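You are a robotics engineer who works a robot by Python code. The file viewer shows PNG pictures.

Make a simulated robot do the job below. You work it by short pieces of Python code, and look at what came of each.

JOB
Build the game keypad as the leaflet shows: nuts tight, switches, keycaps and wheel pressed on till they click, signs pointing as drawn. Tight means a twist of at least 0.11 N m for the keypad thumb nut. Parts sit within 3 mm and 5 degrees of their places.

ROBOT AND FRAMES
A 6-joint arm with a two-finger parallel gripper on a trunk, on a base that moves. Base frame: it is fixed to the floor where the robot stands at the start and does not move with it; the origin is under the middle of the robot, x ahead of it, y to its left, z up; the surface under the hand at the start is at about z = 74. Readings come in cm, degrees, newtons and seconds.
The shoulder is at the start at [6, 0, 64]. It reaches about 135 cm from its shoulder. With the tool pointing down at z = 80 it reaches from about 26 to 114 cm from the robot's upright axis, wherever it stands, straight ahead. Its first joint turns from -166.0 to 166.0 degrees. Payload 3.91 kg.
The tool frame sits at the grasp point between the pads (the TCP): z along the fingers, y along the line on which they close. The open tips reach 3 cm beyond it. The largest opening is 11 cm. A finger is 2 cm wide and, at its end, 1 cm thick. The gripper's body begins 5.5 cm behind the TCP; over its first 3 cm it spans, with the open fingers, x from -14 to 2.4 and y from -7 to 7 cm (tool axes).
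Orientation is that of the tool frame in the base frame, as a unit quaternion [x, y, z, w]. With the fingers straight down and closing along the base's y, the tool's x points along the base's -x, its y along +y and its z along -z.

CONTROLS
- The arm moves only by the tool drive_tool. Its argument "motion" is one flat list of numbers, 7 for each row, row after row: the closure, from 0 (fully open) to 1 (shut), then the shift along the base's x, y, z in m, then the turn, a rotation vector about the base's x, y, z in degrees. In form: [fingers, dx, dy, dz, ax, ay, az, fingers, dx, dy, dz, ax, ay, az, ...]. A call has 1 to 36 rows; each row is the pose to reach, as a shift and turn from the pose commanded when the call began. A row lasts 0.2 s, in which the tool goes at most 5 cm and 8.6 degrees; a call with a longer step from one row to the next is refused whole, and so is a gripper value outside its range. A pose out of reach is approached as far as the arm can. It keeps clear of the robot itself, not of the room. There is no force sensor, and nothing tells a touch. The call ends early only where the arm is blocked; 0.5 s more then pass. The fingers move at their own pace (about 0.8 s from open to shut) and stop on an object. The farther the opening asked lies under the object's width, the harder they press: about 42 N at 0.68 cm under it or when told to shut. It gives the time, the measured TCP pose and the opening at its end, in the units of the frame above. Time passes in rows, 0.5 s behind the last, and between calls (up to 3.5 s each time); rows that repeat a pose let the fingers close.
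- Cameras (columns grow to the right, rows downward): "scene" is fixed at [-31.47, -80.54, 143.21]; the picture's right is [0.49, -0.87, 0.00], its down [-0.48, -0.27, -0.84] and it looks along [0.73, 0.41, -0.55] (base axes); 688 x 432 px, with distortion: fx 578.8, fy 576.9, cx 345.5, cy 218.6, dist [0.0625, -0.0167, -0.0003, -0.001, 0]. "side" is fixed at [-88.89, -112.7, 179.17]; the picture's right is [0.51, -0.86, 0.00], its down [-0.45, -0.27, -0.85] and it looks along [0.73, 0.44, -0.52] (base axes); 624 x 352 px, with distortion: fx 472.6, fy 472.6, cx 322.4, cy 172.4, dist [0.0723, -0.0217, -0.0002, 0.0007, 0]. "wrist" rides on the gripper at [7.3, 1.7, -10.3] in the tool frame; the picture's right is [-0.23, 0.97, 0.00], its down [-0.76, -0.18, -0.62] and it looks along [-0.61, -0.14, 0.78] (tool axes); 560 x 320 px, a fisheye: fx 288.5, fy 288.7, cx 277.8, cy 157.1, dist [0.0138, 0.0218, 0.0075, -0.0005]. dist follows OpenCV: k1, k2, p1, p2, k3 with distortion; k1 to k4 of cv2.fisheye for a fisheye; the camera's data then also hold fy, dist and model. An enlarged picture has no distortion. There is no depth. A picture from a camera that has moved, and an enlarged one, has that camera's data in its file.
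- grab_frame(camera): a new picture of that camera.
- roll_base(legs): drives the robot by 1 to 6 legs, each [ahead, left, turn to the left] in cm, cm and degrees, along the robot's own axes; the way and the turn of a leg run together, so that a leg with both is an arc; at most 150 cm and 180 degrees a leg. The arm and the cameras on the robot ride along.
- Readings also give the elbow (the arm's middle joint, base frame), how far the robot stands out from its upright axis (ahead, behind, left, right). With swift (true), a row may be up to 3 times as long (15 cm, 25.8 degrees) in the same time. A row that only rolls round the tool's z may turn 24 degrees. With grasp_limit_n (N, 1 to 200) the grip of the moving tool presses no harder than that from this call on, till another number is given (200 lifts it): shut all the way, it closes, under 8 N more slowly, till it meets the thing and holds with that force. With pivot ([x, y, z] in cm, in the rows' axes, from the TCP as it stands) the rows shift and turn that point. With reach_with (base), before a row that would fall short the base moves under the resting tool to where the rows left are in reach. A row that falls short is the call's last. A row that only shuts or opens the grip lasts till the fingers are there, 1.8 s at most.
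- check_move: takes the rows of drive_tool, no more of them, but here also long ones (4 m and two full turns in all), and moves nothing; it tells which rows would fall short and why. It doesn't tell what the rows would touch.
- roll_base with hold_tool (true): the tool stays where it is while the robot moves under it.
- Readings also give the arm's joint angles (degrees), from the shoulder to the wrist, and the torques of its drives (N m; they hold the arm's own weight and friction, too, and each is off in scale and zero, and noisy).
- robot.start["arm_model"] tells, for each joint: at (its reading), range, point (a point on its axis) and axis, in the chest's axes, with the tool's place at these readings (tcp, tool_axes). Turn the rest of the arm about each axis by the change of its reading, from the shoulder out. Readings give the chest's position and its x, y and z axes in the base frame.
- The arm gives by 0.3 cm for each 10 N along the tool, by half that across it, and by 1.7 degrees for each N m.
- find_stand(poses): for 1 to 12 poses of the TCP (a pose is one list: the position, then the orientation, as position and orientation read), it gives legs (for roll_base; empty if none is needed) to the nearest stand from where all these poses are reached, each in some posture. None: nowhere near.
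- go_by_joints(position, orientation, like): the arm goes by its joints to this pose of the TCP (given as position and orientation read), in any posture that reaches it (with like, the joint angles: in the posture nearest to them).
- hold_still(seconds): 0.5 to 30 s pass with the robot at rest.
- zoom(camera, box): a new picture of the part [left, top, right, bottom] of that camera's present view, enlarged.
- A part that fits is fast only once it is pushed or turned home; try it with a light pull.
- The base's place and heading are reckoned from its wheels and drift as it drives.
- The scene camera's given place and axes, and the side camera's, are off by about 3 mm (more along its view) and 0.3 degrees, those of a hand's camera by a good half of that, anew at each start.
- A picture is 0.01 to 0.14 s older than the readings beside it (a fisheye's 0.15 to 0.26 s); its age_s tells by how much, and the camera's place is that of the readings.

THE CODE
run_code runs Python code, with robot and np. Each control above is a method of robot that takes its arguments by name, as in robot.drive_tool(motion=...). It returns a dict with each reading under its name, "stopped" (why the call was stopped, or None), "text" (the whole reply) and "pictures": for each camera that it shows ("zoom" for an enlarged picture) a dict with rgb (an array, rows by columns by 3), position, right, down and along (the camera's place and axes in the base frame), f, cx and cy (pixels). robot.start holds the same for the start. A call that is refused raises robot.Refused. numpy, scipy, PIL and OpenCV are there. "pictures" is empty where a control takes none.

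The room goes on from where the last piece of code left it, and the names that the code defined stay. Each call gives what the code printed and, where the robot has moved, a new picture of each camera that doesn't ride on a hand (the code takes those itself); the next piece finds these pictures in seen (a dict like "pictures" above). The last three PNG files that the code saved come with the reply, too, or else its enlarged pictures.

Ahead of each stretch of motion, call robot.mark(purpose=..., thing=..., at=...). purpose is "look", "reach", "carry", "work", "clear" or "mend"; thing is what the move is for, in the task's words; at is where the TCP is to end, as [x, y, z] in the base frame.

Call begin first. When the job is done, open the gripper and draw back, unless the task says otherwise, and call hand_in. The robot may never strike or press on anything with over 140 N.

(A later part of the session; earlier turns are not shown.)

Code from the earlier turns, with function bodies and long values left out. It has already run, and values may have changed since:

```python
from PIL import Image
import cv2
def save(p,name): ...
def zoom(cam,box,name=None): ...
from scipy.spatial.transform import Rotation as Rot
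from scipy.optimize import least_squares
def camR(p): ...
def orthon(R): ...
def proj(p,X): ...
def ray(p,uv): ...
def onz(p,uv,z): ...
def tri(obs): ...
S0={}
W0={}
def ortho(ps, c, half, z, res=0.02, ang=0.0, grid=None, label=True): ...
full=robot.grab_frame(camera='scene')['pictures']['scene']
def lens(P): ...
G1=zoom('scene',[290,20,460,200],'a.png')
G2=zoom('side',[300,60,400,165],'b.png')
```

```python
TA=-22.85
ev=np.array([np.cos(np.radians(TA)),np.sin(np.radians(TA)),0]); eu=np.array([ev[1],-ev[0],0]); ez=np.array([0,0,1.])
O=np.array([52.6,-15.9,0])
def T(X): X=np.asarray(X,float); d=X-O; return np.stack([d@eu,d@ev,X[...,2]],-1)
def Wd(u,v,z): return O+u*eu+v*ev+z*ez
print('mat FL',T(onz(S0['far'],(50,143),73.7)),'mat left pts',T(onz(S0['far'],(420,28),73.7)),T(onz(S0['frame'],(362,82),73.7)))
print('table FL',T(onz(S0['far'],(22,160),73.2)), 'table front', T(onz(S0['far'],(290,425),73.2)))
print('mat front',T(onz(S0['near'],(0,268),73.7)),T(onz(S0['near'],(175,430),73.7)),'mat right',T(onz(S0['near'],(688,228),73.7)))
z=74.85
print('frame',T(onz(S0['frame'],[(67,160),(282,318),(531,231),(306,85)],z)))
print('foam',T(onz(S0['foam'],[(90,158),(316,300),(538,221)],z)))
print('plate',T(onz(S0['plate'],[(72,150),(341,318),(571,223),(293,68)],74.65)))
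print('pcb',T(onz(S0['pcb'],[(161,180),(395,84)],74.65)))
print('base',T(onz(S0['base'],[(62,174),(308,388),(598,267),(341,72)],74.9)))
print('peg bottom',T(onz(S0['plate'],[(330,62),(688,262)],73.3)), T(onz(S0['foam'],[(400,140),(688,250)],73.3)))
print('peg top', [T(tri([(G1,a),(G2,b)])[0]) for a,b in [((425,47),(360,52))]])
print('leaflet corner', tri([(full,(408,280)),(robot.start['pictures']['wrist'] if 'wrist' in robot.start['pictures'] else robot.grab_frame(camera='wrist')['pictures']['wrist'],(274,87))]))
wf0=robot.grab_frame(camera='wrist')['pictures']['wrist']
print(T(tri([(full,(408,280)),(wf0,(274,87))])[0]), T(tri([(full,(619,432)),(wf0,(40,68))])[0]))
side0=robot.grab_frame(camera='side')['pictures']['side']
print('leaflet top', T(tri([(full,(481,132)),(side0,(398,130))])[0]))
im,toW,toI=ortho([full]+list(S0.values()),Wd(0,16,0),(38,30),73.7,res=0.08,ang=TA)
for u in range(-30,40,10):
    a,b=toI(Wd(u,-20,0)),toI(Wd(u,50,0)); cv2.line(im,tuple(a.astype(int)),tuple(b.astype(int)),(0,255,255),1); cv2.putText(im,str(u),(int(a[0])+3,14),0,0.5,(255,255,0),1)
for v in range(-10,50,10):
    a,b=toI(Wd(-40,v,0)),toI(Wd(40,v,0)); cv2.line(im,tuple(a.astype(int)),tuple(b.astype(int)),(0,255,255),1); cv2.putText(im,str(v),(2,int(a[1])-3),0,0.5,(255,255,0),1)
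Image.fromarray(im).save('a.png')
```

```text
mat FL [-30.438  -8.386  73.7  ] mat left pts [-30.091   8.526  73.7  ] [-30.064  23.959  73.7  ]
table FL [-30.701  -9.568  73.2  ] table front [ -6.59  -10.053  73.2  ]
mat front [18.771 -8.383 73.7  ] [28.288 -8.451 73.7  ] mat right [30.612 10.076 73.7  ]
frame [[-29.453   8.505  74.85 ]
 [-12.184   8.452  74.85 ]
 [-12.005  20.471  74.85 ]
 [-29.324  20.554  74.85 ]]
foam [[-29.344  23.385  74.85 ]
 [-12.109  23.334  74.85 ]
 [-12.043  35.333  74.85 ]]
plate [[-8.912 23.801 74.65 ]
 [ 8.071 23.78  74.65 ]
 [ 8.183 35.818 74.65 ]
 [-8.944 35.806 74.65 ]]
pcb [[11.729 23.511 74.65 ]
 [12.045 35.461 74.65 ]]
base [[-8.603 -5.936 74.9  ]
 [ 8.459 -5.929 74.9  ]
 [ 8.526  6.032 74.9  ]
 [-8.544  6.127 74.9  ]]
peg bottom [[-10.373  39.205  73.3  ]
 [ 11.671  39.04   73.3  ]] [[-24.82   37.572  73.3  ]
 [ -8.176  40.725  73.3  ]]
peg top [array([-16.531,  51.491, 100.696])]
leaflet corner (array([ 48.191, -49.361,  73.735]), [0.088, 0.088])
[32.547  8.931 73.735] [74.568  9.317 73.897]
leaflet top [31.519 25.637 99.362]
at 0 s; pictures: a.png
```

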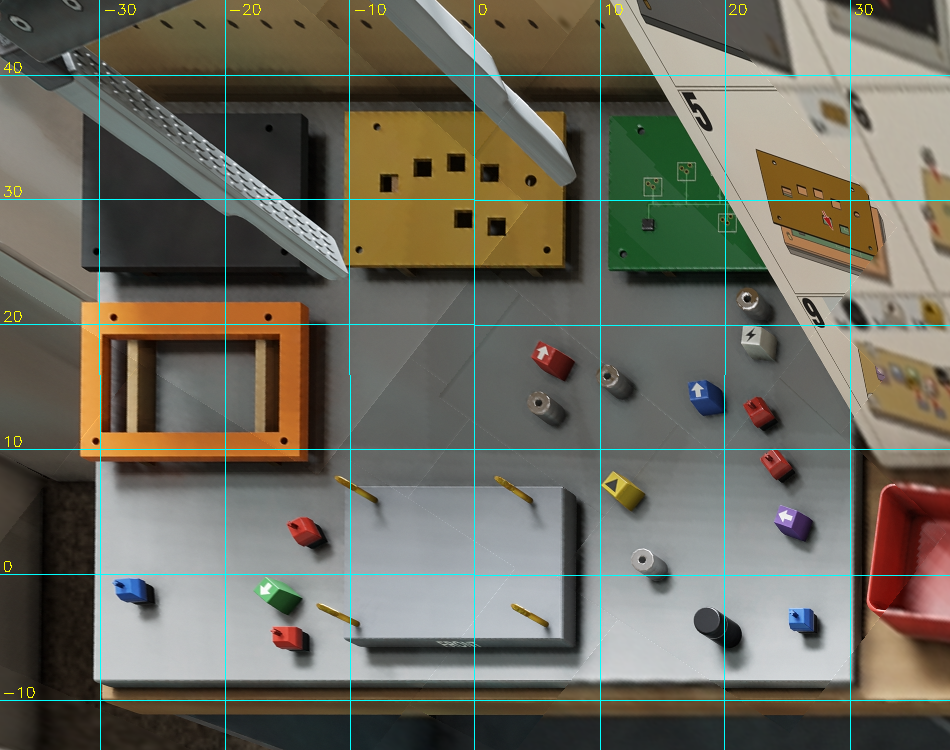

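```python
AM=robot.start['arm_model']
q0=np.array(AM['at']); PT=np.array(AM['point']); AX=np.array(AM['axis']); RNG=np.array(AM['range'])
R0=orthon(np.array(AM['tool_axes']).T); tcp0=np.array(AM['tcp'])
JI=[0,1,3,4,5,6]
def fk(q,chest,allp=False):
    R=np.eye(3);t=np.zeros(3);P=[]
    for i in JI:
        P.append(R@PT[i]+t+chest)
        Ri=Rot.from_rotvec(AX[i]/np.linalg.norm(AX[i])*np.radians(q[i]-q0[i])).as_matrix()
        t=R@(PT[i]-Ri@PT[i])+t; R=R@Ri
    if allp: return P
    return R@tcp0+t+chest, R@R0
def ik(p,R,qi,chest):
    def f(x):
        q=np.zeros(7);q[JI]=x;pp,RR=fk(q,chest)
        return np.r_[pp-p,30*Rot.from_matrix(RR@R.T).as_rotvec(),1e-4*(x-qi[JI])]
    s=least_squares(f,qi[JI]); q=np.zeros(7);q[JI]=s.x
    return q,np.linalg.norm(s.fun[:6])
def Rside(th,sg=1):
    t=np.radians(th); z=np.cos(t)*ev-np.sin(t)*ez; y=sg*(np.sin(t)*ev+np.cos(t)*ez); return np.c_[np.cross(y,z),y,z]
def Rdown(yaw):
    # yaw 0: camera towards the table's front (tool x=-ev), closing along u
    x=Rot.from_euler('z',yaw,degrees=True).apply(-ev); z=-ez; return np.c_[x,np.cross(z,x),z]
def interp(a,b,n):
    rv=Rot.from_matrix(b[1]@a[1].T).as_rotvec()
    return [(a[0]+(b[0]-a[0])*s,Rot.from_rotvec(rv*s).as_matrix()@a[1]) for s in np.linspace(0,1,n+1)[1:]]
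def simpath(poses,q,chest,n=10,verbose=True):
    cur=fk(q,chest); allq=[]
    for P in poses:
        mx=0
        for p,R in interp(cur,P,n):
            qn,e=ik(p,R,q,chest); mx=max(mx,np.abs(qn-q).max()); q=qn; allq.append(q)
        cur=P
        if verbose: print(np.round(q[JI]),'err',round(e,2),'maxstep',round(mx), 'OUT' if any((np.array(allq[-n:])<RNG[:,0]-1e-3).ravel())or any((np.array(allq[-n:])>RNG[:,1]+1e-3).ravel()) else '')
    return q
ch0=np.array(robot.start['chest position'])
for sh in [(-18,0),(-18,-12),(-15,10),(-10,25)]:
  for sg in (1,-1):
    print(sh,sg)
    ch=ch0+[sh[0],sh[1],0]
    simpath([(Wd(-10,5,100),Rdown(-45*sg)),(Wd(-20.7,18,90),Rside(75,sg)),(Wd(-20.7,22,76.7),Rside(50,sg)),(Wd(-20.7,24,88),Rside(50,sg)),(Wd(-10,5,95),Rside(25,sg)),(Wd(0,-7,88),Rside(0,sg)),(Wd(0,-7,76.2),Rside(0,sg))],q0.copy(),ch)
```

```text
(-18, 0) 1
[ 7. 14. 81.  0. 85. 61.] err 0.0 maxstep 13 
[  1.  26.  75.  -6.  65. 113.] err 0.0 maxstep 6 
[  0.  27.  92. -33.  27. 138.] err 0.0 maxstep 5 
[  1.  25.  83. -24.  37. 127.] err 0.0 maxstep 1 
[  1.   0. 116. -88.  19. 187.] err 0.0 maxstep 9 OUT
[   8.   -7.  142. -159.   47.  255.] err 0.0 maxstep 13 OUT
[   8.    6.  147. -163.   64.  262.] err 0.0 maxstep 2 OUT
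(-18, 0) -1
[  7.  14.  81.   0.  85. -29.] err 0.0 maxstep 6 
[  1.  26.  75.  -6.  65. -67.] err 0.0 maxstep 4 
[  0.  27.  92. -33.  27. -42.] err 0.0 maxstep 5 
[  1.  25.  83. -24.  37. -53.] err 0.0 maxstep 1 
[  2.   0. 116. -88.  19.   7.] err 0.0 maxstep 9 
[   8.   -7.  142. -159.   47.   75.] err 0.0 maxstep 13 
[   8.    6.  147. -163.   64.   82.] err 0.0 maxstep 2 
(-18, -12) 1
[-3. 14. 81.  0. 85. 70.] err 0.0 maxstep 14 
[ -7.  26.  74.  -8.  67. 122.] err 0.0 maxstep 6 
[ -8.  28.  91. -39.  32. 149.] err 0.0 maxstep 6 
[ -8.  26.  82. -30.  41. 138.] err 0.0 maxstep 1 
[-11.   1. 115. -84.  30. 189.] err 0.0 maxstep 6 OUT
[ -10.   -6.  141. -138.   53.  242.] err 0.0 maxstep 8 OUT
[ -10.    6.  147. -144.   67.  254.] err 0.0 maxstep 1 OUT
(-18, -12) -1
[ -3.  14.  81.   0.  85. -20.] err 0.0 maxstep 7 
[ -7.  26.  74.  -8.  67. -58.] err 0.0 maxstep 4 
[ -8.  28.  91. -39.  32. -31.] err 0.0 maxstep 6 
[ -8.  26.  82. -30.  41. -42.] err 0.0 maxstep 1 
[-11.   1. 115. -84.  30.   9.] err 0.0 maxstep 6 
[ -10.   -6.  141. -138.   53.   62.] err 0.0 maxstep 8 
[ -10.    6.  147. -144.   67.   74.] err 0.0 maxstep 1 
(-15, 10) 1
[15. 13. 82.  0. 85. 53.] err 0.0 maxstep 12 
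[  8.  23.  79.  -4.  64. 106.] err 0.0 maxstep 6 
[  8.  25.  96. -26.  23. 126.] err 0.0 maxstep 5 
[  8.  23.  86. -17.  33. 116.] err 0.0 maxstep 1 
[ 12.  -1. 117. -93.  10. 188.] err 0.0 maxstep 16 OUT
[  23.   -7.  142. -180.   45.  270.] err 0.0 maxstep 25 OUT
[  23.    5.  147. -180.   63.  270.] err 0.0 maxstep 2 OUT
(-15, 10) -1
[ 15.  13.  82.   0.  85. -37.] err 0.0 maxstep 5 
[  8.  23.  79.  -4.  64. -74.] err 0.0 maxstep 4 
[  8.  25.  96. -26.  23. -54.] err 0.0 maxstep 5 
[  8.  23.  86. -17.  33. -64.] err 0.0 maxstep 1 
[ 12.  -1. 117. -93.  10.   8.] err 0.0 maxstep 16 
[  23.   -7.  142. -180.   45.   90.] err 0.0 maxstep 25 OUT
[  23.    5.  147. -180.   63.   90.] err 0.0 maxstep 2 OUT
(-10, 25) 1
[27. 14. 81.  0. 85. 41.] err 0.0 maxstep 10 
[19. 22. 81. -1. 62. 94.] err 0.0 maxstep 6 
[ 19.  24.  98.  -7.  19. 100.] err 0.0 maxstep 4 
[19. 22. 88. -4. 31. 97.] err 0.0 maxstep 1 
[ 29.  -1. 117.  98.   5. -11.] err 0.0 maxstep 34 
[ 44.  -3. 138. 151.  49. -70.] err 0.0 maxstep 29 
[ 44.   9. 143. 156.  63. -79.] err 0.0 maxstep 2 
(-10, 25) -1
[ 27.  14.  81.   0.  85. -49.] err 0.0 maxstep 4 
[ 19.  22.  81.  -1.  62. -86.] err 0.0 maxstep 4 
[ 19.  24.  98.  -7.  19. -80.] err 0.0 maxstep 4 
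[ 19.  22.  88.  -4.  31. -83.] err 0.0 maxstep 1 
[  29.   -1.  117.   98.    5. -191.] err 0.0 maxstep 34 OUT
[  44.   -3.  138.  151.   49. -250.] err 0.0 maxstep 29 OUT
[  44.    9.  143.  156.   63. -259.] err 0.0 maxstep 2 OUT
at 0 s; pictures: none, as the robot has not moved
```

```python
ch=ch0+[-22,-10,0]
simpath([(Wd(-10,5,100),Rdown(45)),(Wd(-20.7,18,90),Rside(75,-1)),(Wd(-20.7,22,76.7),Rside(50,-1)),(Wd(-20.7,24,88),Rside(50,-1)),(Wd(-10,5,95),Rside(25,-1)),(Wd(0,-7,88),Rside(0,-1)),(Wd(0,-7,76.2),Rside(0,-1)),(Wd(0,-11,76.2),Rside(0,-1)),(Wd(0,-8,92),Rside(20,-1)),(Wd(15,20,95),Rdown(90)),(Wd(26.5,30.5,78),Rdown(90)),(Wd(0,30,78),Rdown(90)),(Wd(0,0,78),Rdown(0))],q0.copy(),ch)
robot.mark(purpose='reach',thing='black sheet',at=[15.4,-56.2,103.8])
r=robot.roll_base(legs=[[-22,-10,0]]); print(r['text'])
```

```text
[ -1.  18.  76.   0.  87. -21.] err 0.0 maxstep 7 
[ -5.  30.  68.  -7.  69. -60.] err 0.0 maxstep 4 
[ -7.  31.  86. -36.  33. -35.] err 0.0 maxstep 5 
[ -6.  29.  76. -27.  42. -46.] err 0.0 maxstep 1 
[ -8.   5. 111. -84.  28.   7.] err 0.0 maxstep 7 
[  -6.   -3.  138. -142.   52.   64.] err 0.0 maxstep 9 
[  -6.    9.  143. -148.   65.   75.] err 0.0 maxstep 1 
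[  -9.    6.  146. -145.   67.   75.] err 0.0 maxstep 0 
[  -6.  -10.  131. -106.   28.   29.] err 0.0 maxstep 8 
[ 19.  27.  67.   0.  86. -86.] err 0.0 maxstep 28 
[ 26.  40.  63.   0.  77. -93.] err 0.0 maxstep 2 
[ 10.  42.  59.   0.  79. -78.] err 0.0 maxstep 2 
[  5.  14. 105.   0.  62.  18.] err 0.0 maxstep 10 
clock: 2.1
position: [16.03, -56.18, 103.7]
orientation: [0.001, 1.0, 0.0, -0.001]
finger_gap: 10.99
joint angles: [55.8, -3.8, 0.0, 97.5, 0.0, 86.2, -55.8]
joint torques: [1.47, -17.58, 0.94, -13.42, 0.46, -0.17, -0.04]
elbow: [-15.17, -10.6, 123.72]
robot x, y, heading: [-21.33, -10.14, -0.0]
stands out: [51.6, 30.5, 30.5, 53.2]
chest position: [-15.28, -9.95, 63.86]
chest axes: [[1.0, -0.0011, -0.0019], [0.0011, 1.0, 0.0015], [0.0019, -0.0015, 1.0]]
at 2 s; pictures: scene, side
```

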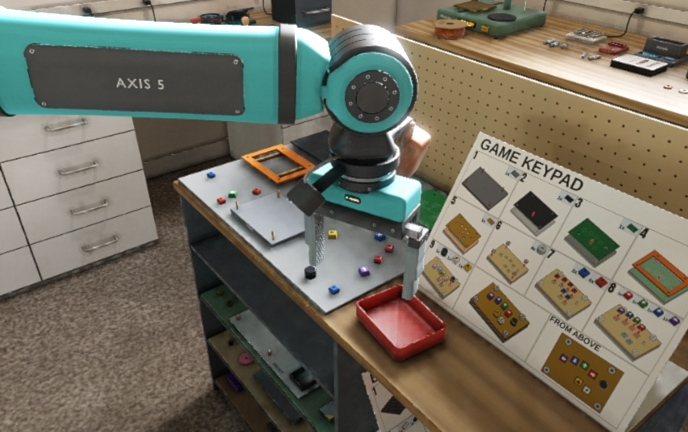

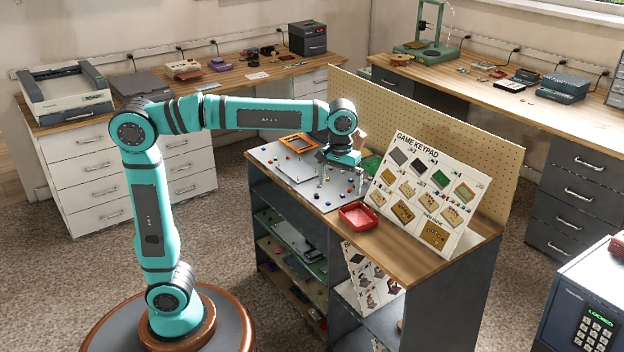

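```python
from scipy.interpolate import CubicSpline, PchipInterpolator
from scipy.spatial.transform import Slerp
class St: pass
st=St()
def upd(r):
    st.r=r; st.p=np.array(r['position'],float); st.R=Rot.from_quat(r['orientation']).as_matrix(); st.gap=r['finger_gap']; st.q=np.array(r['joint angles'],float); st.tq=np.array(r['joint torques'],float)
upd(r); st.cp=st.p.copy(); st.cR=st.R.copy(); st.cg=11.0; CH=np.array(r['chest position'])
def clos(g): return float(np.clip(1-g/11.0,0,1))
def plan(way,vmax=4.0,wmax=7.5,ease=True,minrows=1):
    # way: list of (p,R,gap); smooth path from the commanded pose
    P=[st.cp]+[np.asarray(w[0],float) for w in way]; Rs=[st.cR]+[w[1] for w in way]; G=[st.cg]+[w[2] for w in way]
    d=[max(np.linalg.norm(P[i+1]-P[i])/vmax,np.degrees(Rot.from_matrix(Rs[i+1]@Rs[i].T).magnitude())/wmax,1e-3) for i in range(len(way))]
    s=np.r_[0,np.cumsum(d)]
    fp=PchipInterpolator(s,np.array([T(p) for p in P])) if len(way)>1 else (lambda x:np.array([T(P[0]+(P[1]-P[0])*xx/s[-1]) for xx in x]))
    sl=Slerp(s,Rot.from_matrix(np.array(Rs)))
    n=max(minrows,int(np.ceil(s[-1]))+(1 if ease else 0))
    while True:
        if ease and n>2:
            v=np.minimum(1,np.minimum(np.arange(n)+1,n-np.arange(n))/2.2); t=np.cumsum(v)/v.sum()
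        else: t=np.arange(1,n+1)/n
        x=np.clip(t*s[-1],0,s[-1]); pp=np.array([Wd(*a) for a in fp(x)]); rr=sl(x).as_matrix(); gg=np.interp(x,s,G)
        dp=np.linalg.norm(np.diff(np.r_[[st.cp],pp],axis=0),axis=1).max()
        ra=np.r_[[st.cR],rr]; dr=max(np.degrees(Rot.from_matrix(ra[i+1]@ra[i].T).magnitude()) for i in range(n))
        if dp<=min(4.9,vmax*1.2) and dr<=min(8.5,wmax*1.15): break
        n+=1
    return [(pp[i],rr[i],gg[i]) for i in range(n)]
def rows_of(tr):
    m=[]
    for p,R,g in tr: m+=[clos(g)]+list((p-st.cp)/100)+list(Rot.from_matrix(R@st.cR.T).as_rotvec(degrees=True))
    return [float(x) for x in m]
def run(tr,quiet=False,**kw):
    for i in range(0,len(tr),36):
        c=tr[i:i+36]; r=robot.drive_tool(motion=rows_of(c),**kw); upd(r)
        st.cp,st.cR,st.cg=c[-1][0].copy(),c[-1][1].copy(),c[-1][2]
        if r['stopped']:
            print('STOPPED',r['stopped'],r['text']); st.cp=st.p.copy(); st.cR=st.R.copy(); return r
    if not quiet: status()
    return r
def status():
    print('t',st.r['clock'],'tcp',T(st.p),'err',np.array([(st.p-st.cp)@eu,(st.p-st.cp)@ev,(st.p-st.cp)[2]]),'rot err',Rot.from_matrix(st.R@st.cR.T).as_rotvec(degrees=True),'gap',st.gap,'q',st.q[JI],'tq',st.tq[JI])
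def go(way,vmax=4.0,wmax=7.5,ease=True,minrows=1,**kw): return run(plan(way,vmax,wmax,ease,minrows),**kw)
def mark(purpose,thing,p): robot.mark(purpose=purpose,thing=thing,at=[round(float(x),2) for x in p])
def wrist(name=None):
    p=robot.grab_frame(camera='wrist')['pictures']['wrist']; p['tp']=st.p.copy(); p['tR']=st.R.copy(); st.wf=p
    if name: save(p,name)
    return p
def zat(cam,X,halfpx,name=None):
    b=st.wf if cam=='wrist' else (full if cam=='scene' else side0)
    uv=proj(b,X); h,w=b['rgb'].shape[:2]
    hx=halfpx; hy=halfpx if cam=='wrist' else halfpx*h/w
    cx=np.clip(uv[0],hx,w-hx); cy=np.clip(uv[1],hy,h-hy)
    p=zoom(cam,np.round([cx-hx,cy-hy,cx+hx,cy+hy]),name); p['cam']=cam
    if cam=='wrist': p['tp']=st.p.copy(); p['tR']=st.R.copy()
    return p
def tiles(xs=range(0,481,80),ys=(0,70,140),s=80):
    out=[]
    for y in ys:
        for x in xs:
            p=zoom('wrist',[x,y,x+s,y+s]); p['tp']=st.p.copy(); p['tR']=st.R.copy(); p['cam']='wrist'; p['box']=[x,y,x+s,y+s]; out.append(p)
    return out
V={}
mark('reach','black sheet',Wd(-20.7,21,78))
go([(Wd(18,-5,95),Rdown(15),11)])
wrist('a.png'); V['p1']=dict(full=st.wf,tiles=tiles())
print({k:v for k,v in V['p1']['tiles'][3].items() if k!='rgb'})
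print({k:v for k,v in st.wf.items() if k!='rgb'})
```

```text
t 5.6 tcp [18.107 -5.5   95.07 ] err [ 0.107 -0.5    0.07 ] rot err [ 0.213 -0.244  0.283] gap 10.99 q [ 20.2   0.3 102.3   0.3  77.1 -12.8] tq [  1.14 -21.91 -13.81   0.3   -0.27   0.04]
{'position': array([ 33.76, -27.91, 105.45]), 'right': array([0.352, 0.936, 0.005]), 'down': array([ 0.729, -0.278,  0.626]), 'along': array([ 0.587, -0.217, -0.78 ]), 'f': 1689.3, 'cx': 265.4, 'cy': 1021.7, 'age_s': 0.205, 'tp': array([ 40.5 , -30.45,  95.07]), 'tR': array([[-0.991,  0.132,  0.004],
       [ 0.132,  0.991,  0.004],
       [-0.004,  0.004, -1.   ]]), 'cam': 'wrist', 'box': [240, 0, 320, 80]}
{'position': array([ 33.76, -27.91, 105.45]), 'right': array([0.352, 0.936, 0.005]), 'down': array([ 0.729, -0.278,  0.626]), 'along': array([ 0.587, -0.217, -0.78 ]), 'f': 288.5, 'cx': 277.8, 'cy': 157.1, 'fy': 288.7, 'dist': array([ 0.014,  0.022,  0.007, -0.001]), 'model': 'fisheye', 'age_s': 0.205, 'tp': array([ 40.5 , -30.45,  95.07]), 'tR': array([[-0.991,  0.132,  0.004],
       [ 0.132,  0.991,  0.004],
       [-0.004,  0.004, -1.   ]])}
at 6 s; pictures: scene, side, a.png
```

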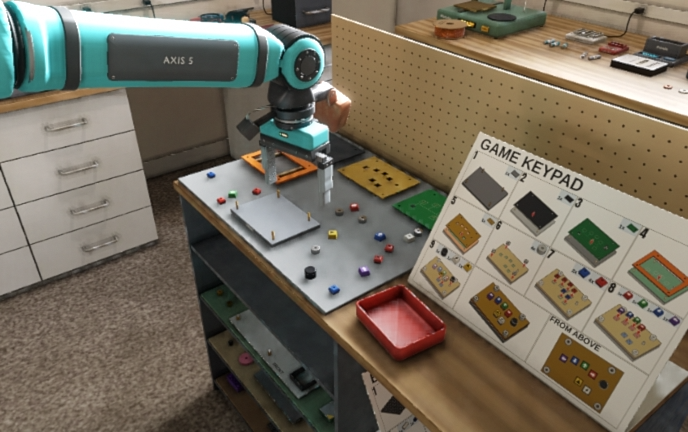

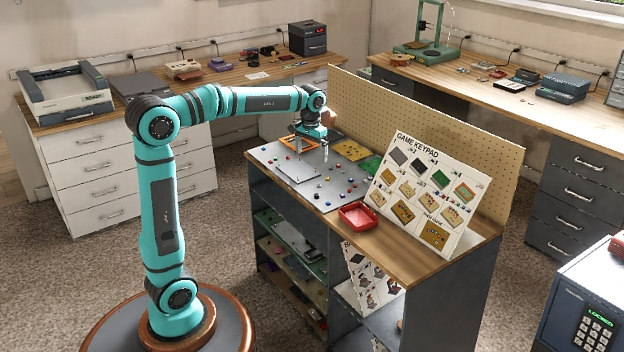

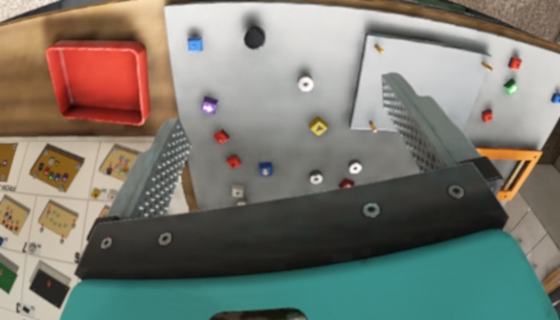

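```python
r=robot.grab_frame(camera='wrist'); print(r.keys(), r['text']); print({k:v for k,v in r['pictures']['wrist'].items() if k!='rgb'})
im,toW,toI=ortho(V['p1']['tiles'],Wd(8,5,0),(24,15),74.7,res=0.04,ang=TA); Image.fromarray(im).save('a.png')
```

```text
dict_keys(['stopped', 'text', 'taken', 'pictures']) taken
{'position': array([ 33.76, -27.91, 105.45]), 'right': array([0.352, 0.936, 0.005]), 'down': array([ 0.729, -0.278,  0.626]), 'along': array([ 0.587, -0.217, -0.78 ]), 'f': 288.5, 'cx': 277.8, 'cy': 157.1, 'fy': 288.7, 'dist': array([ 0.014,  0.022,  0.007, -0.001]), 'model': 'fisheye', 'age_s': 0.205}
at 6 s; pictures: a.png
```

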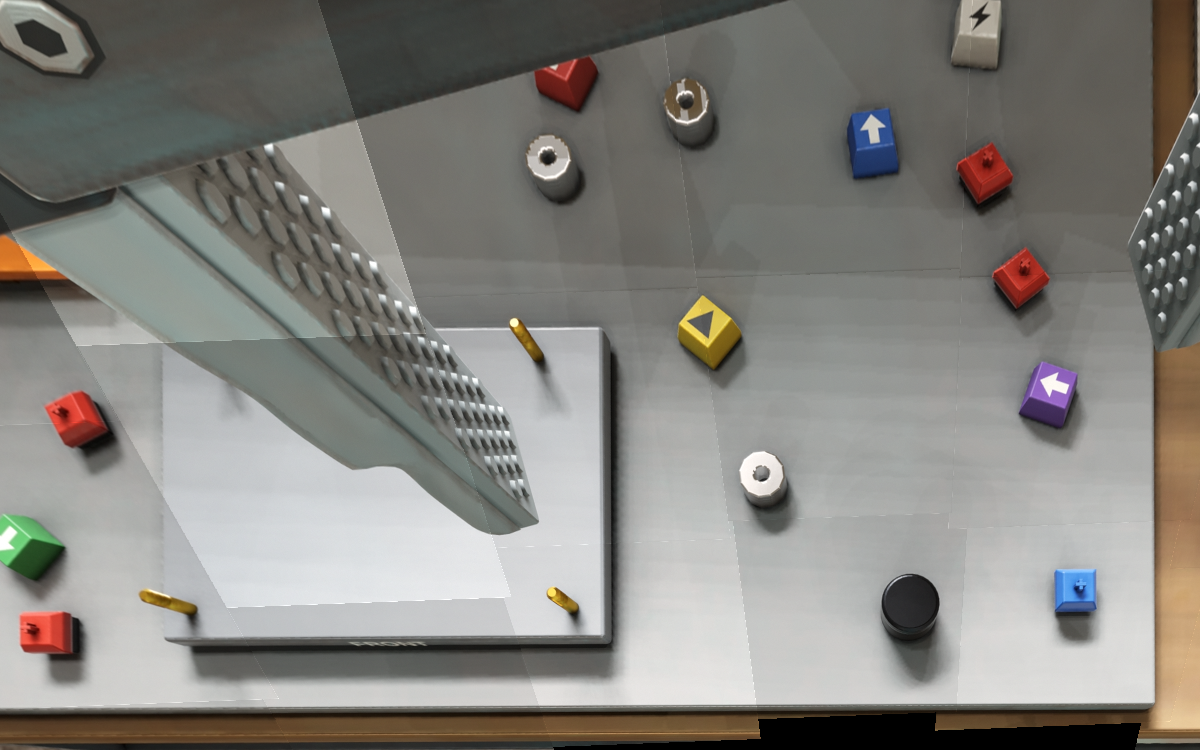

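```python
HE=[]
def settle():
    r=robot.hold_still(seconds=0.5); upd(r); p=wrist()
    HE.append((st.R.T@(p['position']-st.p), st.R.T@orthon(camR(p)).T)); return p
go([(Wd(-2,-1,93),Rdown(50),11)])
settle(); status(); print(HE[-1])
save(st.wf,'a.png'); V['p2']=dict(full=st.wf,tiles=tiles())
im,toW,toI=ortho(V['p2']['tiles'],Wd(-10,8,0),(24,17),74.7,res=0.04,ang=TA); Image.fromarray(im).save('b.png')
```

```text
t 7.5 tcp [-2.286 -1.322 93.25 ] err [-0.286 -0.322  0.25 ] rot err [-0.303  0.28   0.033] gap 10.99 q [  2.8   8.2  94.9  -0.2  76.9 -30.1] tq [  1.04 -27.87 -13.89   0.4   -0.35   0.  ]
t 8.0 tcp [-2.298 -1.294 93.24 ] err [-0.298 -0.294  0.24 ] rot err [-0.138  0.084  0.144] gap 10.99 q [  2.9   8.2  94.9  -0.1  76.8 -30.1] tq [  1.1  -28.12 -13.63   0.37  -0.37   0.05]
(array([  7.233,   1.566, -10.465]), array([[-0.227, -0.762, -0.606],
       [ 0.974, -0.178, -0.141],
       [-0.   , -0.623,  0.783]]))
at 8 s; pictures: scene, side, a.png, b.png
```

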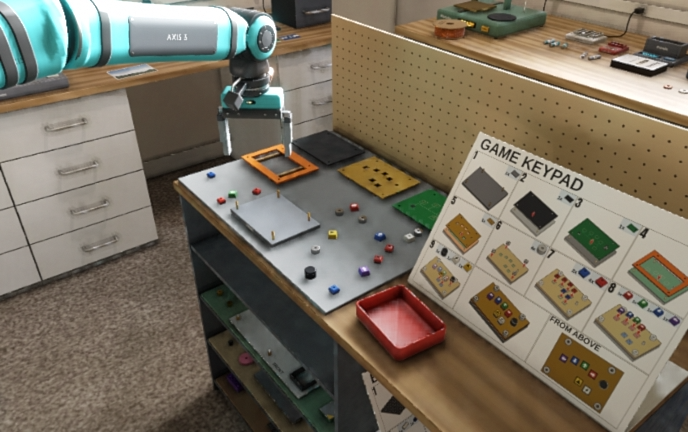

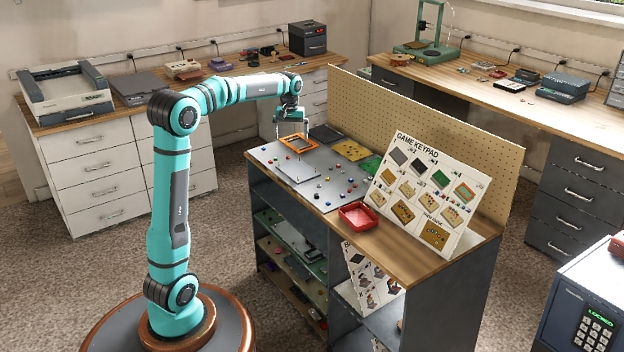

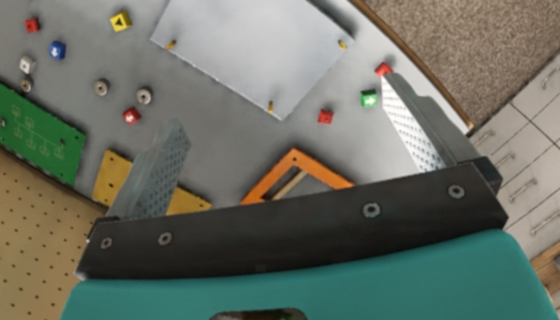

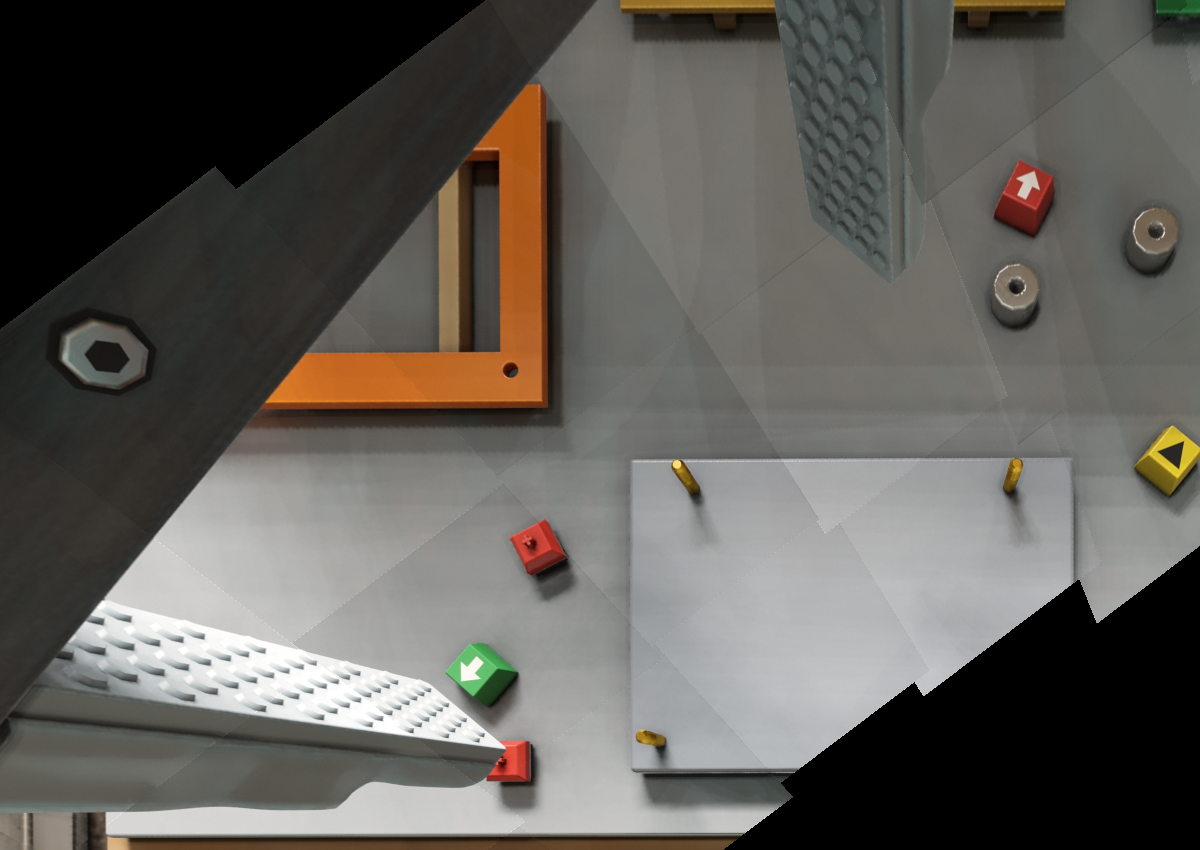

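```python
go([(Wd(-19,15,87),Rside(66,-1),4)])
settle(); status(); print(HE[-1][0])
save(st.wf,'a.png'); V['p3']=dict(full=st.wf,tiles=tiles())
im,toW,toI=ortho(V['p3']['tiles'],Wd(-22,24,0),(16,17),75,res=0.04,ang=TA); Image.fromarray(im).save('b.png')
```

```text
t 10.7 tcp [-19.144  14.656  87.24 ] err [-0.144 -0.344  0.24 ] rot err [-0.179  0.072  0.222] gap 4.0 q [ -6.5  22.9  82.8 -14.4  53.8 -54.4] tq [  1.1  -40.26 -13.84   0.2   -0.6    0.01]
t 11.2 tcp [-19.042  14.699  87.4  ] err [-0.042 -0.301  0.4  ] rot err [-0.148  0.227  0.215] gap 4.0 q [ -6.4  22.9  82.7 -14.4  53.9 -54.5] tq [  1.25 -41.19 -13.91   0.07  -0.66   0.05]
[  7.344   1.706 -10.388]
at 11 s; pictures: scene, side, a.png, b.png
```

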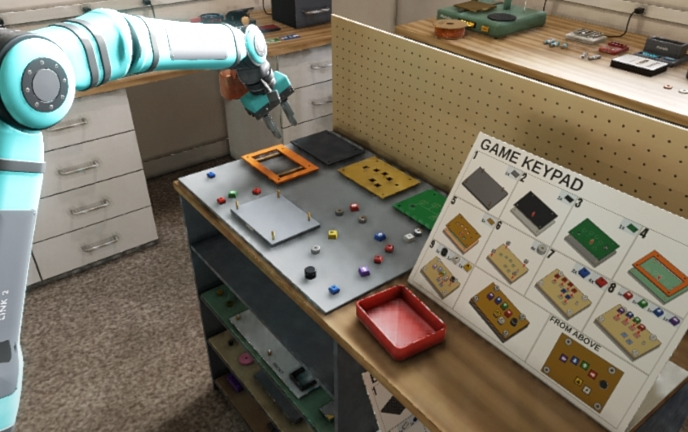

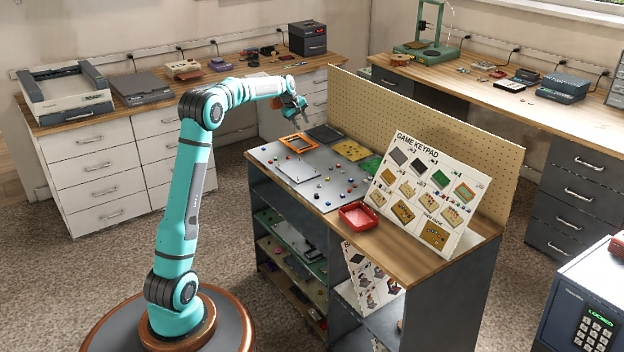

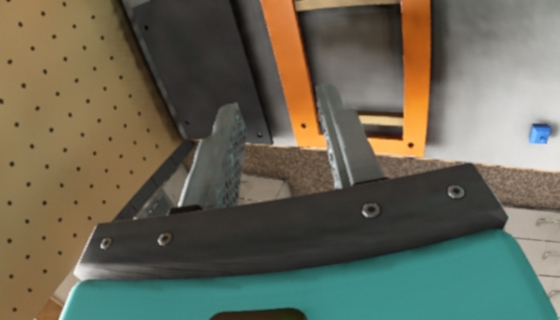

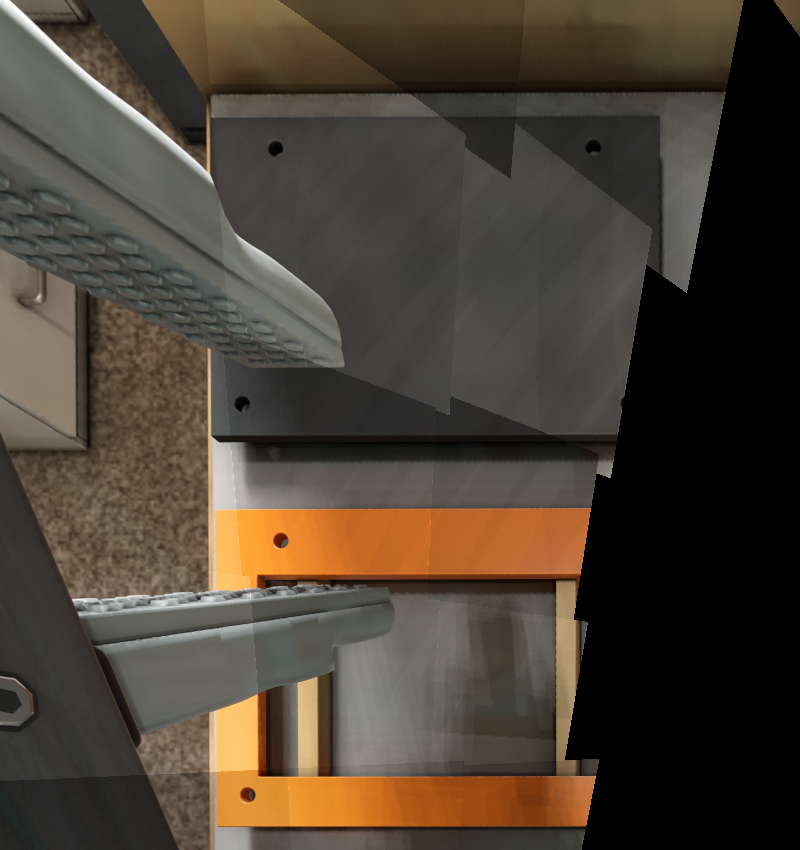

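```python
from scipy.ndimage import map_coordinates, gaussian_filter
def best_pics(ps,X,margin=4):
    sc=[]
    for p in ps:
        uv=proj(p,X); h,w=p['rgb'].shape[:2]; sc.append(min(uv[0],w-1-uv[0],uv[1],h-1-uv[1])/p['f'])
    o=np.argsort(sc); return [ps[i] for i in o[-4:]]
def patch(ps,c,z,half=0.8,res=0.008):
    if isinstance(ps,dict): ps=[ps]
    X=np.r_[c[:2],z]; return ortho(best_pics(ps,X),X,half,z,res=res,ang=TA)
def fitcircle(im,c0,r0,tol=0.35,iters=3,sig=1.5):
    f=gaussian_filter(im.astype(float),(sig,sig,0)); c=np.array(c0,float); r=r0
    for it in range(iters):
        an=np.linspace(0,2*np.pi,72,endpoint=False); t=tol if it==0 else tol*0.55; rs=np.arange(r*(1-t),r*(1+t),0.25)
        xs=c[0]+np.outer(np.cos(an),rs); ys=c[1]+np.outer(np.sin(an),rs)
        pr=np.stack([map_coordinates(f[...,k],[ys,xs],order=1,mode='nearest') for k in range(3)],-1)
        g=np.linalg.norm(np.gradient(pr,axis=1),axis=-1); j=g.argmax(1); P=np.c_[xs[np.arange(72),j],ys[np.arange(72),j]]
        s=least_squares(lambda x:np.hypot(P[:,0]-x[0],P[:,1]-x[1])-x[2],[c[0],c[1],r],loss='cauchy',f_scale=0.7); c=s.x[:2]; r=s.x[2]
    return c,r,float(np.median(np.abs(s.fun)))
def montage(ims,labels=None,ncol=6,name='a.png'):
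    h=max(i.shape[0] for i in ims); w=max(i.shape[1] for i in ims); nr=(len(ims)+ncol-1)//ncol
    M=np.zeros((nr*h,ncol*w,3),np.uint8)
    for k,i in enumerate(ims):
        i=np.ascontiguousarray(i).copy()
        if labels: cv2.putText(i,labels[k],(2,12),0,0.42,(0,255,255),1)
        M[k//ncol*h:k//ncol*h+i.shape[0],k%ncol*w:k%ncol*w+i.shape[1]]=i
    Image.fromarray(M).save(name)
def enh(im):
    lo,hi=np.percentile(im,1),np.percentile(im,99.5); return np.clip((im.astype(float)-lo)/(hi-lo+1e-6)*255,0,255).astype(np.uint8)
def uvpix(c,px,W,H,res=0.04): return Wd(c[0]+(px[0]-W/2)*res,c[1]+(H/2-px[1])*res,0)
VW={'p1':V['p1']['tiles'],'p2':V['p2']['tiles'],'p3':V['p3']['tiles'],'S':list(S0.values()),'W0':list(W0.values())}
OB={}
circ=[]
f1=lambda px:(uvpix((8,5),px,1200,750),74.7); f2=lambda px:(uvpix((-10,8),px,1200,850),74.7); f3=lambda px:(uvpix((-22,24),px,800,850),75)
fs=lambda n,px,z=74.9:(onz(S0[n],px,z),z); fw=lambda n,px,z=74.9:(onz(W0[n],px,z),z)
L=[('p1','nutA',f1((548,157)),.33),('p1','nutB',f1((686,101)),.33),('p1','nutC',f1((761,473)),.33),
('p2','nutA',f2((1017,287)),.33),('p2','nutB',f2((1156,231)),.33),('p2','frFR',f2((510,370)),.3),
('p3','frFL',f3((248,795)),.3),('p3','frBL',f3((281,541)),.3),('p3','bkFL',f3((242,404)),.3),('p3','bkBL',f3((275,148)),.3),('p3','bkBR',f3((593,147)),.3),
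('S','nutA',fs('mid',(116,91)),.33),('S','nutB',fs('mid',(254,135)),.33),('S','nutC',fs('near',(149,77)),.33),('S','nutD',fs('mid',(589,213)),.33),
('S','frFR',fs('frame',(291,296)),.3),('S','frFL',fs('frame',(105,162)),.3),('S','frBL',fs('frame',(314,111)),.3),('S','frBR',fs('frame',(473,213)),.3),
('S','bkFL',fs('foam',(126,159)),.3),('S','bkBR',fs('foam',(482,206)),.3),('S','pcFL',fs('mid',(474,63)),.3),
('W0','nutB',fw('mid',(382,260)),.33),('W0','nutC',fw('near',(404,348)),.33),('W0','nutD',fw('mid',(151,321)),.33),('W0','pcFL',fw('mid',(297,389)),.3),('W0','frFR',fw('base',(281,483)),.3),('W0','frFL',fw('base',(458,511)),.3)]
ims=[];lb=[]
for vw,n,(c,z),r0 in L:
    im,toW,toI=patch(VW[vw],c,z); cc,rr,e=fitcircle(im,(100,100),r0/0.008)
    OB[vw,n]=np.r_[toW(*cc),z]; im=enh(im); cv2.circle(im,(int(cc[0]*16),int(cc[1]*16)),int(rr*16),(255,0,0),1,cv2.LINE_AA,4); ims.append(im); lb.append(f'{vw} {n} r{rr*0.008:.3f}')
montage(ims,lb)
```

```text
at 11 s; pictures: a.png
```

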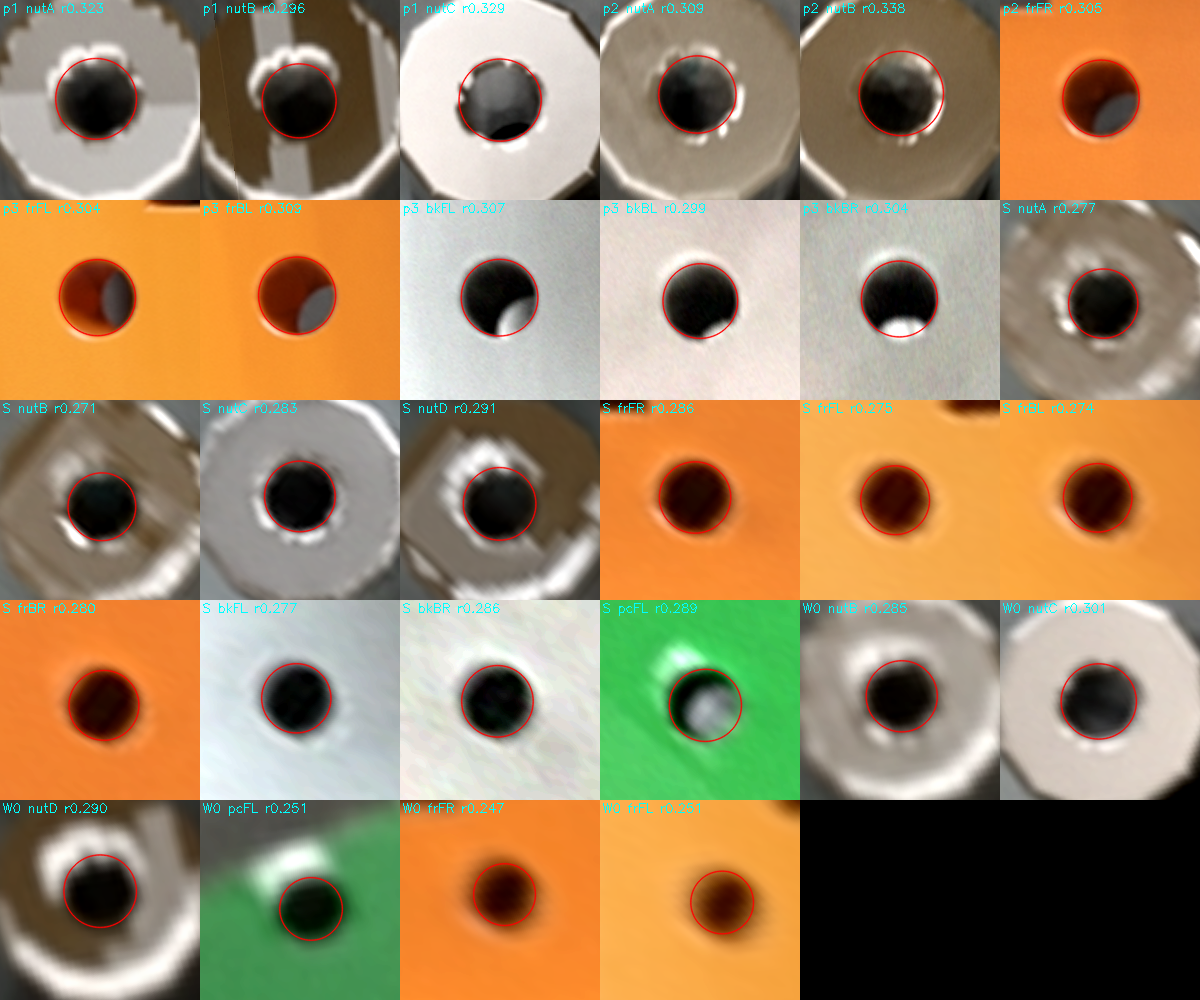

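```python
def fitline(im,a,b,w=12,sig=1.2,n=30,pick=None):
    f=gaussian_filter(im.astype(float),(sig,sig,0)); a=np.array(a,float);b=np.array(b,float)
    d=(b-a)/np.linalg.norm(b-a); nn=np.array([-d[1],d[0]]); ts=np.linspace(0,1,n); rs=np.arange(-w,w+.01,0.25)
    C=a+np.outer(ts,b-a); xs=C[:,0:1]+rs*nn[0]; ys=C[:,1:2]+rs*nn[1]
    pr=np.stack([map_coordinates(f[...,k],[ys,xs],order=1,mode='nearest') for k in range(3)],-1)
    g=np.linalg.norm(np.gradient(pr,axis=1),axis=-1); j=g.argmax(1); o=rs[j]
    s=least_squares(lambda x:x[0]+x[1]*(ts-.5)-o,[np.median(o),0],loss='cauchy',f_scale=0.7).x
    return a+nn*(s[0]-s[1]/2), b+nn*(s[0]+s[1]/2)
def isect(l1,l2):
    A=np.c_[l1[1]-l1[0],l2[0]-l2[1]]; t=np.linalg.solve(A,l2[0]-l1[0]); return l1[0]+t[0]*(l1[1]-l1[0])
L2=[('p1','baFL',f1((164,637))),('p1','baFR',f1((602,637))),('p1','baBR',f1((601,328))),
('p2','baFL',f2((633,769))),('p2','baBL',f2((632,461))),('p2','baBR',f2((1072,459))),('p2','frcFR',f2((542,402))),('p2','frcBR',f2((540,84))),
('S','baFL',fs('base',(62,174))),('S','baFR',fs('base',(308,388))),('S','baBR',fs('base',(598,267))),('S','frcFR',fs('frame',(282,318))),('S','frcBR',fs('frame',(531,231))),
('p1','stFL',(onz(V['p1']['full'],proj(V['p1']['full'],np.r_[f1((146,596))[0][:2],74.7]),77.2),77.2)),
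('p1','stFR',(onz(V['p1']['full'],proj(V['p1']['full'],np.r_[f1((553,593))[0][:2],74.7]),77.2),77.2)),
('p1','stBR',(onz(V['p1']['full'],proj(V['p1']['full'],np.r_[f1((516,324))[0][:2],74.7]),77.2),77.2)),
('p2','stFL',(onz(V['p2']['full'],proj(V['p2']['full'],np.r_[f2((642,737))[0][:2],74.7]),77.2),77.2)),
('p2','stBL',(onz(V['p2']['full'],proj(V['p2']['full'],np.r_[f2((678,466))[0][:2],74.7]),77.2),77.2)),
('p2','stBR',(onz(V['p2']['full'],proj(V['p2']['full'],np.r_[f2((1017,464))[0][:2],74.7]),77.2),77.2)),
('S','stFL',fs('base',(99,127),77.2)),('S','stFR',fs('base',(315,308),77.2)),('S','stBL',fs('base',(345,59),77.2)),('S','stBR',fs('base',(531,197),77.2))]
ims=[];lb=[];PW={}
def cross(im,step=25):
    im=im.copy(); h,w=im.shape[:2]
    for x in range(0,w,step):
        for y in range(0,h,step): im[y,x]=(0,255,255) 
    cv2.drawMarker(im,(w//2,h//2),(255,0,0),cv2.MARKER_CROSS,9,1); return im
for vw,n,(c,z) in L2:
    im,toW,toI=patch(VW[vw],c,z); PW[vw,n]=(toW,z); ims.append(cross(enh(im))); lb.append(f'{vw} {n}')
montage(ims,lb)
for n in sorted({k[1] for k in OB}):
    o=[(VW[v][0],proj(VW[v][0],X)) for (v,m),X in OB.items() if m==n and v in('p1','p2','p3','S')]
    if len(o)>1: X,e=tri(o); print(n,[v for (v,m) in OB if m==n],T(X),e)
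    o=[(VW[v][0],proj(VW[v][0],X)) for (v,m),X in OB.items() if m==n and v in('p1','p2','p3')]
    if len(o)>1: X,e=tri(o); print('   wrist only',T(X),e)
```

```text
bkBR ['p3', 'S'] [-14.214  34.117  75.412] [0.32, 0.32]
bkFL ['p3', 'S'] [-28.539  24.918  74.735] [0.124, 0.124]
frBL ['p3', 'S'] [-26.886  19.442  74.872] [0.021, 0.021]
frFL ['p3', 'S', 'W0'] [-27.789   9.301  75.255] [0.125, 0.125]
frFR ['p2', 'S', 'W0'] [-13.503   9.898  74.894] [0.184, 0.184]
nutA ['p1', 'p2', 'S'] [ 6.393 13.02  75.154] [0.347, 0.253, 0.439]
   wrist only [ 6.442 12.573 76.07 ] [0.014, 0.014]
nutB ['p1', 'p2', 'S', 'W0'] [11.833 15.121 75.225] [0.351, 0.284, 0.487]
   wrist only [11.749 14.671 76.113] [0.023, 0.023]
nutC ['p1', 'S', 'W0'] [14.366  0.841 74.631] [0.26, 0.26]
at 11 s; pictures: a.png
```

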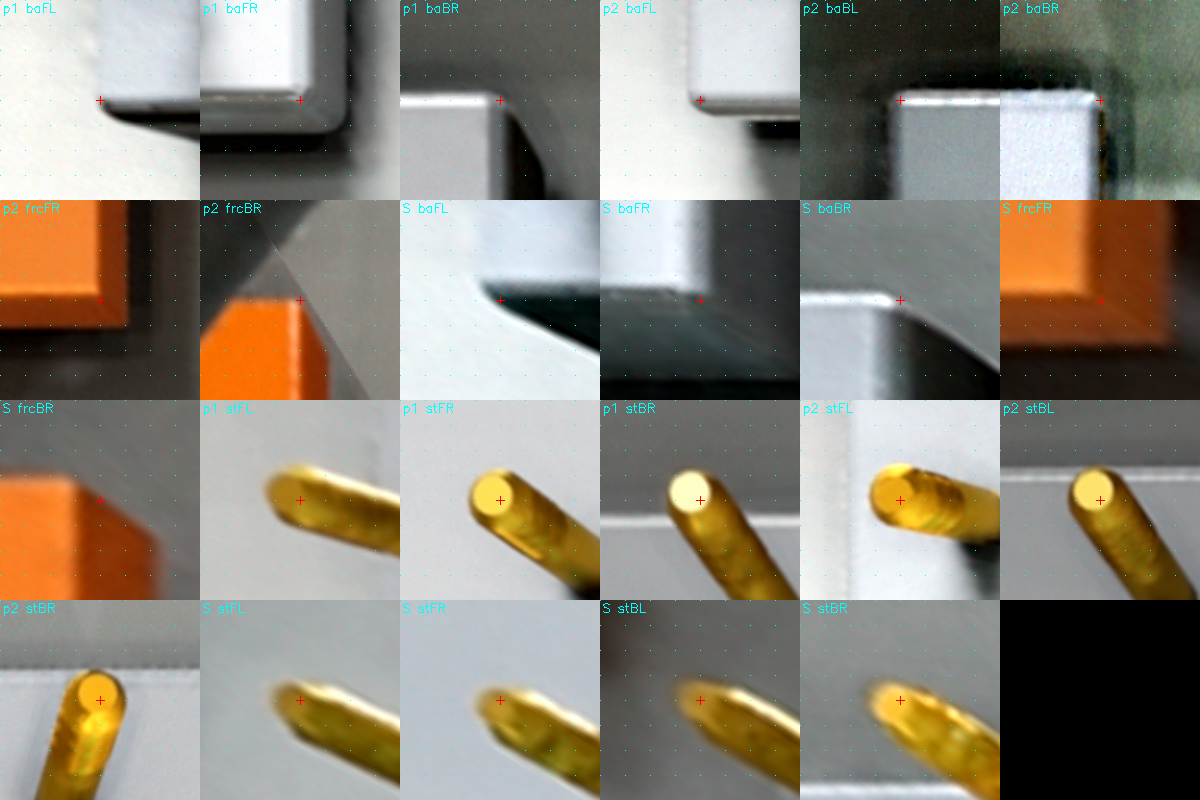

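```python
clk={('p1','baFL'):(98,101),('p1','baFR'):(105,95),('p1','baBR'):(103,93),('p2','baFL'):(89,103),('p2','baBL'):(93,91),('p2','baBR'):(100,91),('p2','frcFR'):(99,94),('p2','frcBR'):(99,100),
('S','baFL'):(82,85),('S','baFR'):(108,93),('S','baBR'):(98,93),('S','frcFR'):(90,93),('S','frcBR'):(75,77),
('p1','stFL'):(87,93),('p1','stFR'):(93,94),('p1','stBR'):(90,92),('p2','stFL'):(93,94),('p2','stBL'):(93,90),('p2','stBR'):(97,94),('S','stFL'):(91,100),('S','stFR'):(94,106),('S','stBL'):(96,99),('S','stBR'):(88,102)}
for k,px in clk.items(): toW,z=PW[k]; OB[k]=np.r_[toW(*px),z]
def grp(n):
    for g in('nut','frc','fr','bk','ba','st','pc'):
        if n.startswith(g): return 'fr' if g=='frc' else g
    return n
def bundle(OB,verbose=True,sp=0.08,sr=0.12):
    names=sorted({k[1] for k in OB}); views=sorted({k[0] for k in OB}); groups=sorted({grp(n) for n in names})
    obs=[]
    for (v,n),X in OB.items():
        p=VW[v][0]; d=orthon(camR(p))@(X-p['position']); dist=np.linalg.norm(d)
        obs.append((views.index(v),names.index(n),d/dist,(0.04 if n.startswith('ba') else 0.015 if v not in('S','W0') else 0.03)/dist))
    nv=len(views);nn=len(names);ng=len(groups)
    x0=np.r_[np.zeros(6+2+3),np.zeros(6*nv),np.concatenate([np.mean([X[:2] for (v,m),X in OB.items() if m==n],0) for n in names]),np.full(ng,75.5)]
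    def unpack(x):
        he=x[:6];tilt=x[6:8];od=x[8:11];dv=x[11:11+6*nv].reshape(nv,6);xy=x[11+6*nv:11+6*nv+2*nn].reshape(nn,2);zs=x[-ng:]
        P=np.c_[xy,[zs[groups.index(grp(n))] for n in names]]; P[:,2]+=(xy-O[:2])@np.radians(tilt)
        cams=[]
        for i,v in enumerate(views):
            p=VW[v][0];R=orthon(camR(p)).T;c=np.array(p['position'],float)
            if v!='S': c=c+R@he[:3]; R=R@Rot.from_rotvec(he[3:],degrees=True).as_matrix()
            c=c+dv[i,:3]; R=Rot.from_rotvec(dv[i,3:],degrees=True).as_matrix()@R
            if v in('S','W0'):
                Rz=Rot.from_euler('z',od[2],degrees=True).as_matrix(); c=Rz@c+[od[0],od[1],0]; R=Rz@R
            cams.append((c,R))
        return he,tilt,od,dv,P,zs,cams
    def f(x):
        he,tilt,od,dv,P,zs,cams=unpack(x); r=[]
        for i,j,d,s in obs:
            c,R=cams[i]; e=R.T@(P[j]-c); r.append((e/np.linalg.norm(e)-d)/s)
        r=[np.concatenate(r),he[:3]/0.17,he[3:]/0.17,tilt/0.15,od/[1,1,1]]
        for i,v in enumerate(views): r.append(dv[i]/([.4]*3+[.3]*3 if v=='S' else [sp]*3+[sr]*3))
        return np.concatenate(r)
    s=least_squares(f,x0,loss='soft_l1',f_scale=2); he,tilt,od,dv,P,zs,cams=unpack(s.x)
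    cov=np.linalg.pinv(s.jac.T@s.jac)
    if verbose:
        print('cost',s.cost,'n',len(obs),'he',he,'sd',np.sqrt(np.diag(cov))[:6],'tilt',tilt,'odo',od); print(dict(zip(groups,np.round(zs,2))),'sd',np.sqrt(np.diag(cov))[-ng:])
        for v,d in zip(views,dv): print(v,d)
        res=np.linalg.norm(s.fun[:3*len(obs)].reshape(-1,3),axis=1)
        print([(k,round(e,1)) for k,e in zip(OB,res) if e>2])
    return dict(he=he,LM=dict(zip(names,P)),cams=dict(zip(views,cams)),z=dict(zip(groups,zs)),tilt=tilt)
B=bundle(OB)
for n,X in B['LM'].items(): print(n,T(X))
```

```text
cost 10.580291145561443 n 51 he [-0.172  0.006 -0.034 -0.023  0.05   0.19 ] sd [0.12  0.124 0.153 0.125 0.112 0.139] tilt [0.077 0.029] odo [0.23  0.083 0.098]
{'ba': np.float64(76.0), 'bk': np.float64(76.18), 'fr': np.float64(76.2), 'nut': np.float64(75.91), 'pc': np.float64(75.89), 'st': np.float64(78.11)} sd [0.215 0.216 0.214 0.214 0.245 0.207]
S [ 0.688  0.26  -0.145 -0.067 -0.257  0.141]
W0 [-0.02  -0.009  0.078  0.004 -0.068 -0.029]
p1 [-0.021 -0.012 -0.001  0.015  0.055 -0.08 ]
p2 [ 0.002 -0.018 -0.034  0.027  0.015  0.052]
p3 [ 0.017  0.03  -0.031  0.023  0.018  0.011]
[]
baBL [-8.179  6.075 76.01 ]
baBR [ 8.67   6.122 75.994]
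baFL [-8.21  -5.746 75.998]
baFR [ 8.71  -5.717 75.981]
bkBL [-26.112  33.676  76.238]
bkBR [-14.128  33.697  76.226]
bkFL [-27.405  24.078  76.229]
frBL [-25.958  18.92   76.242]
frBR [-13.994  18.983  76.231]
frFL [-27.245   9.311  76.234]
frFR [-12.666   9.38   76.219]
frcBR [-11.511  20.181  76.229]
frcFR [-11.465   8.2    76.217]
nutA [ 6.57  12.711 75.922]
nutB [11.908 14.828 75.919]
nutC [14.746  0.529 75.901]
nutD [22.726 20.889 75.914]
pcFL [13.052 24.349 75.899]
stBL [-5.757  4.912 78.117]
stBR [ 6.238  4.937 78.105]
stFL [-7.045 -4.688 78.108]
stFR [ 7.543 -4.657 78.093]
at 11 s; pictures: none, as the robot has not moved
```

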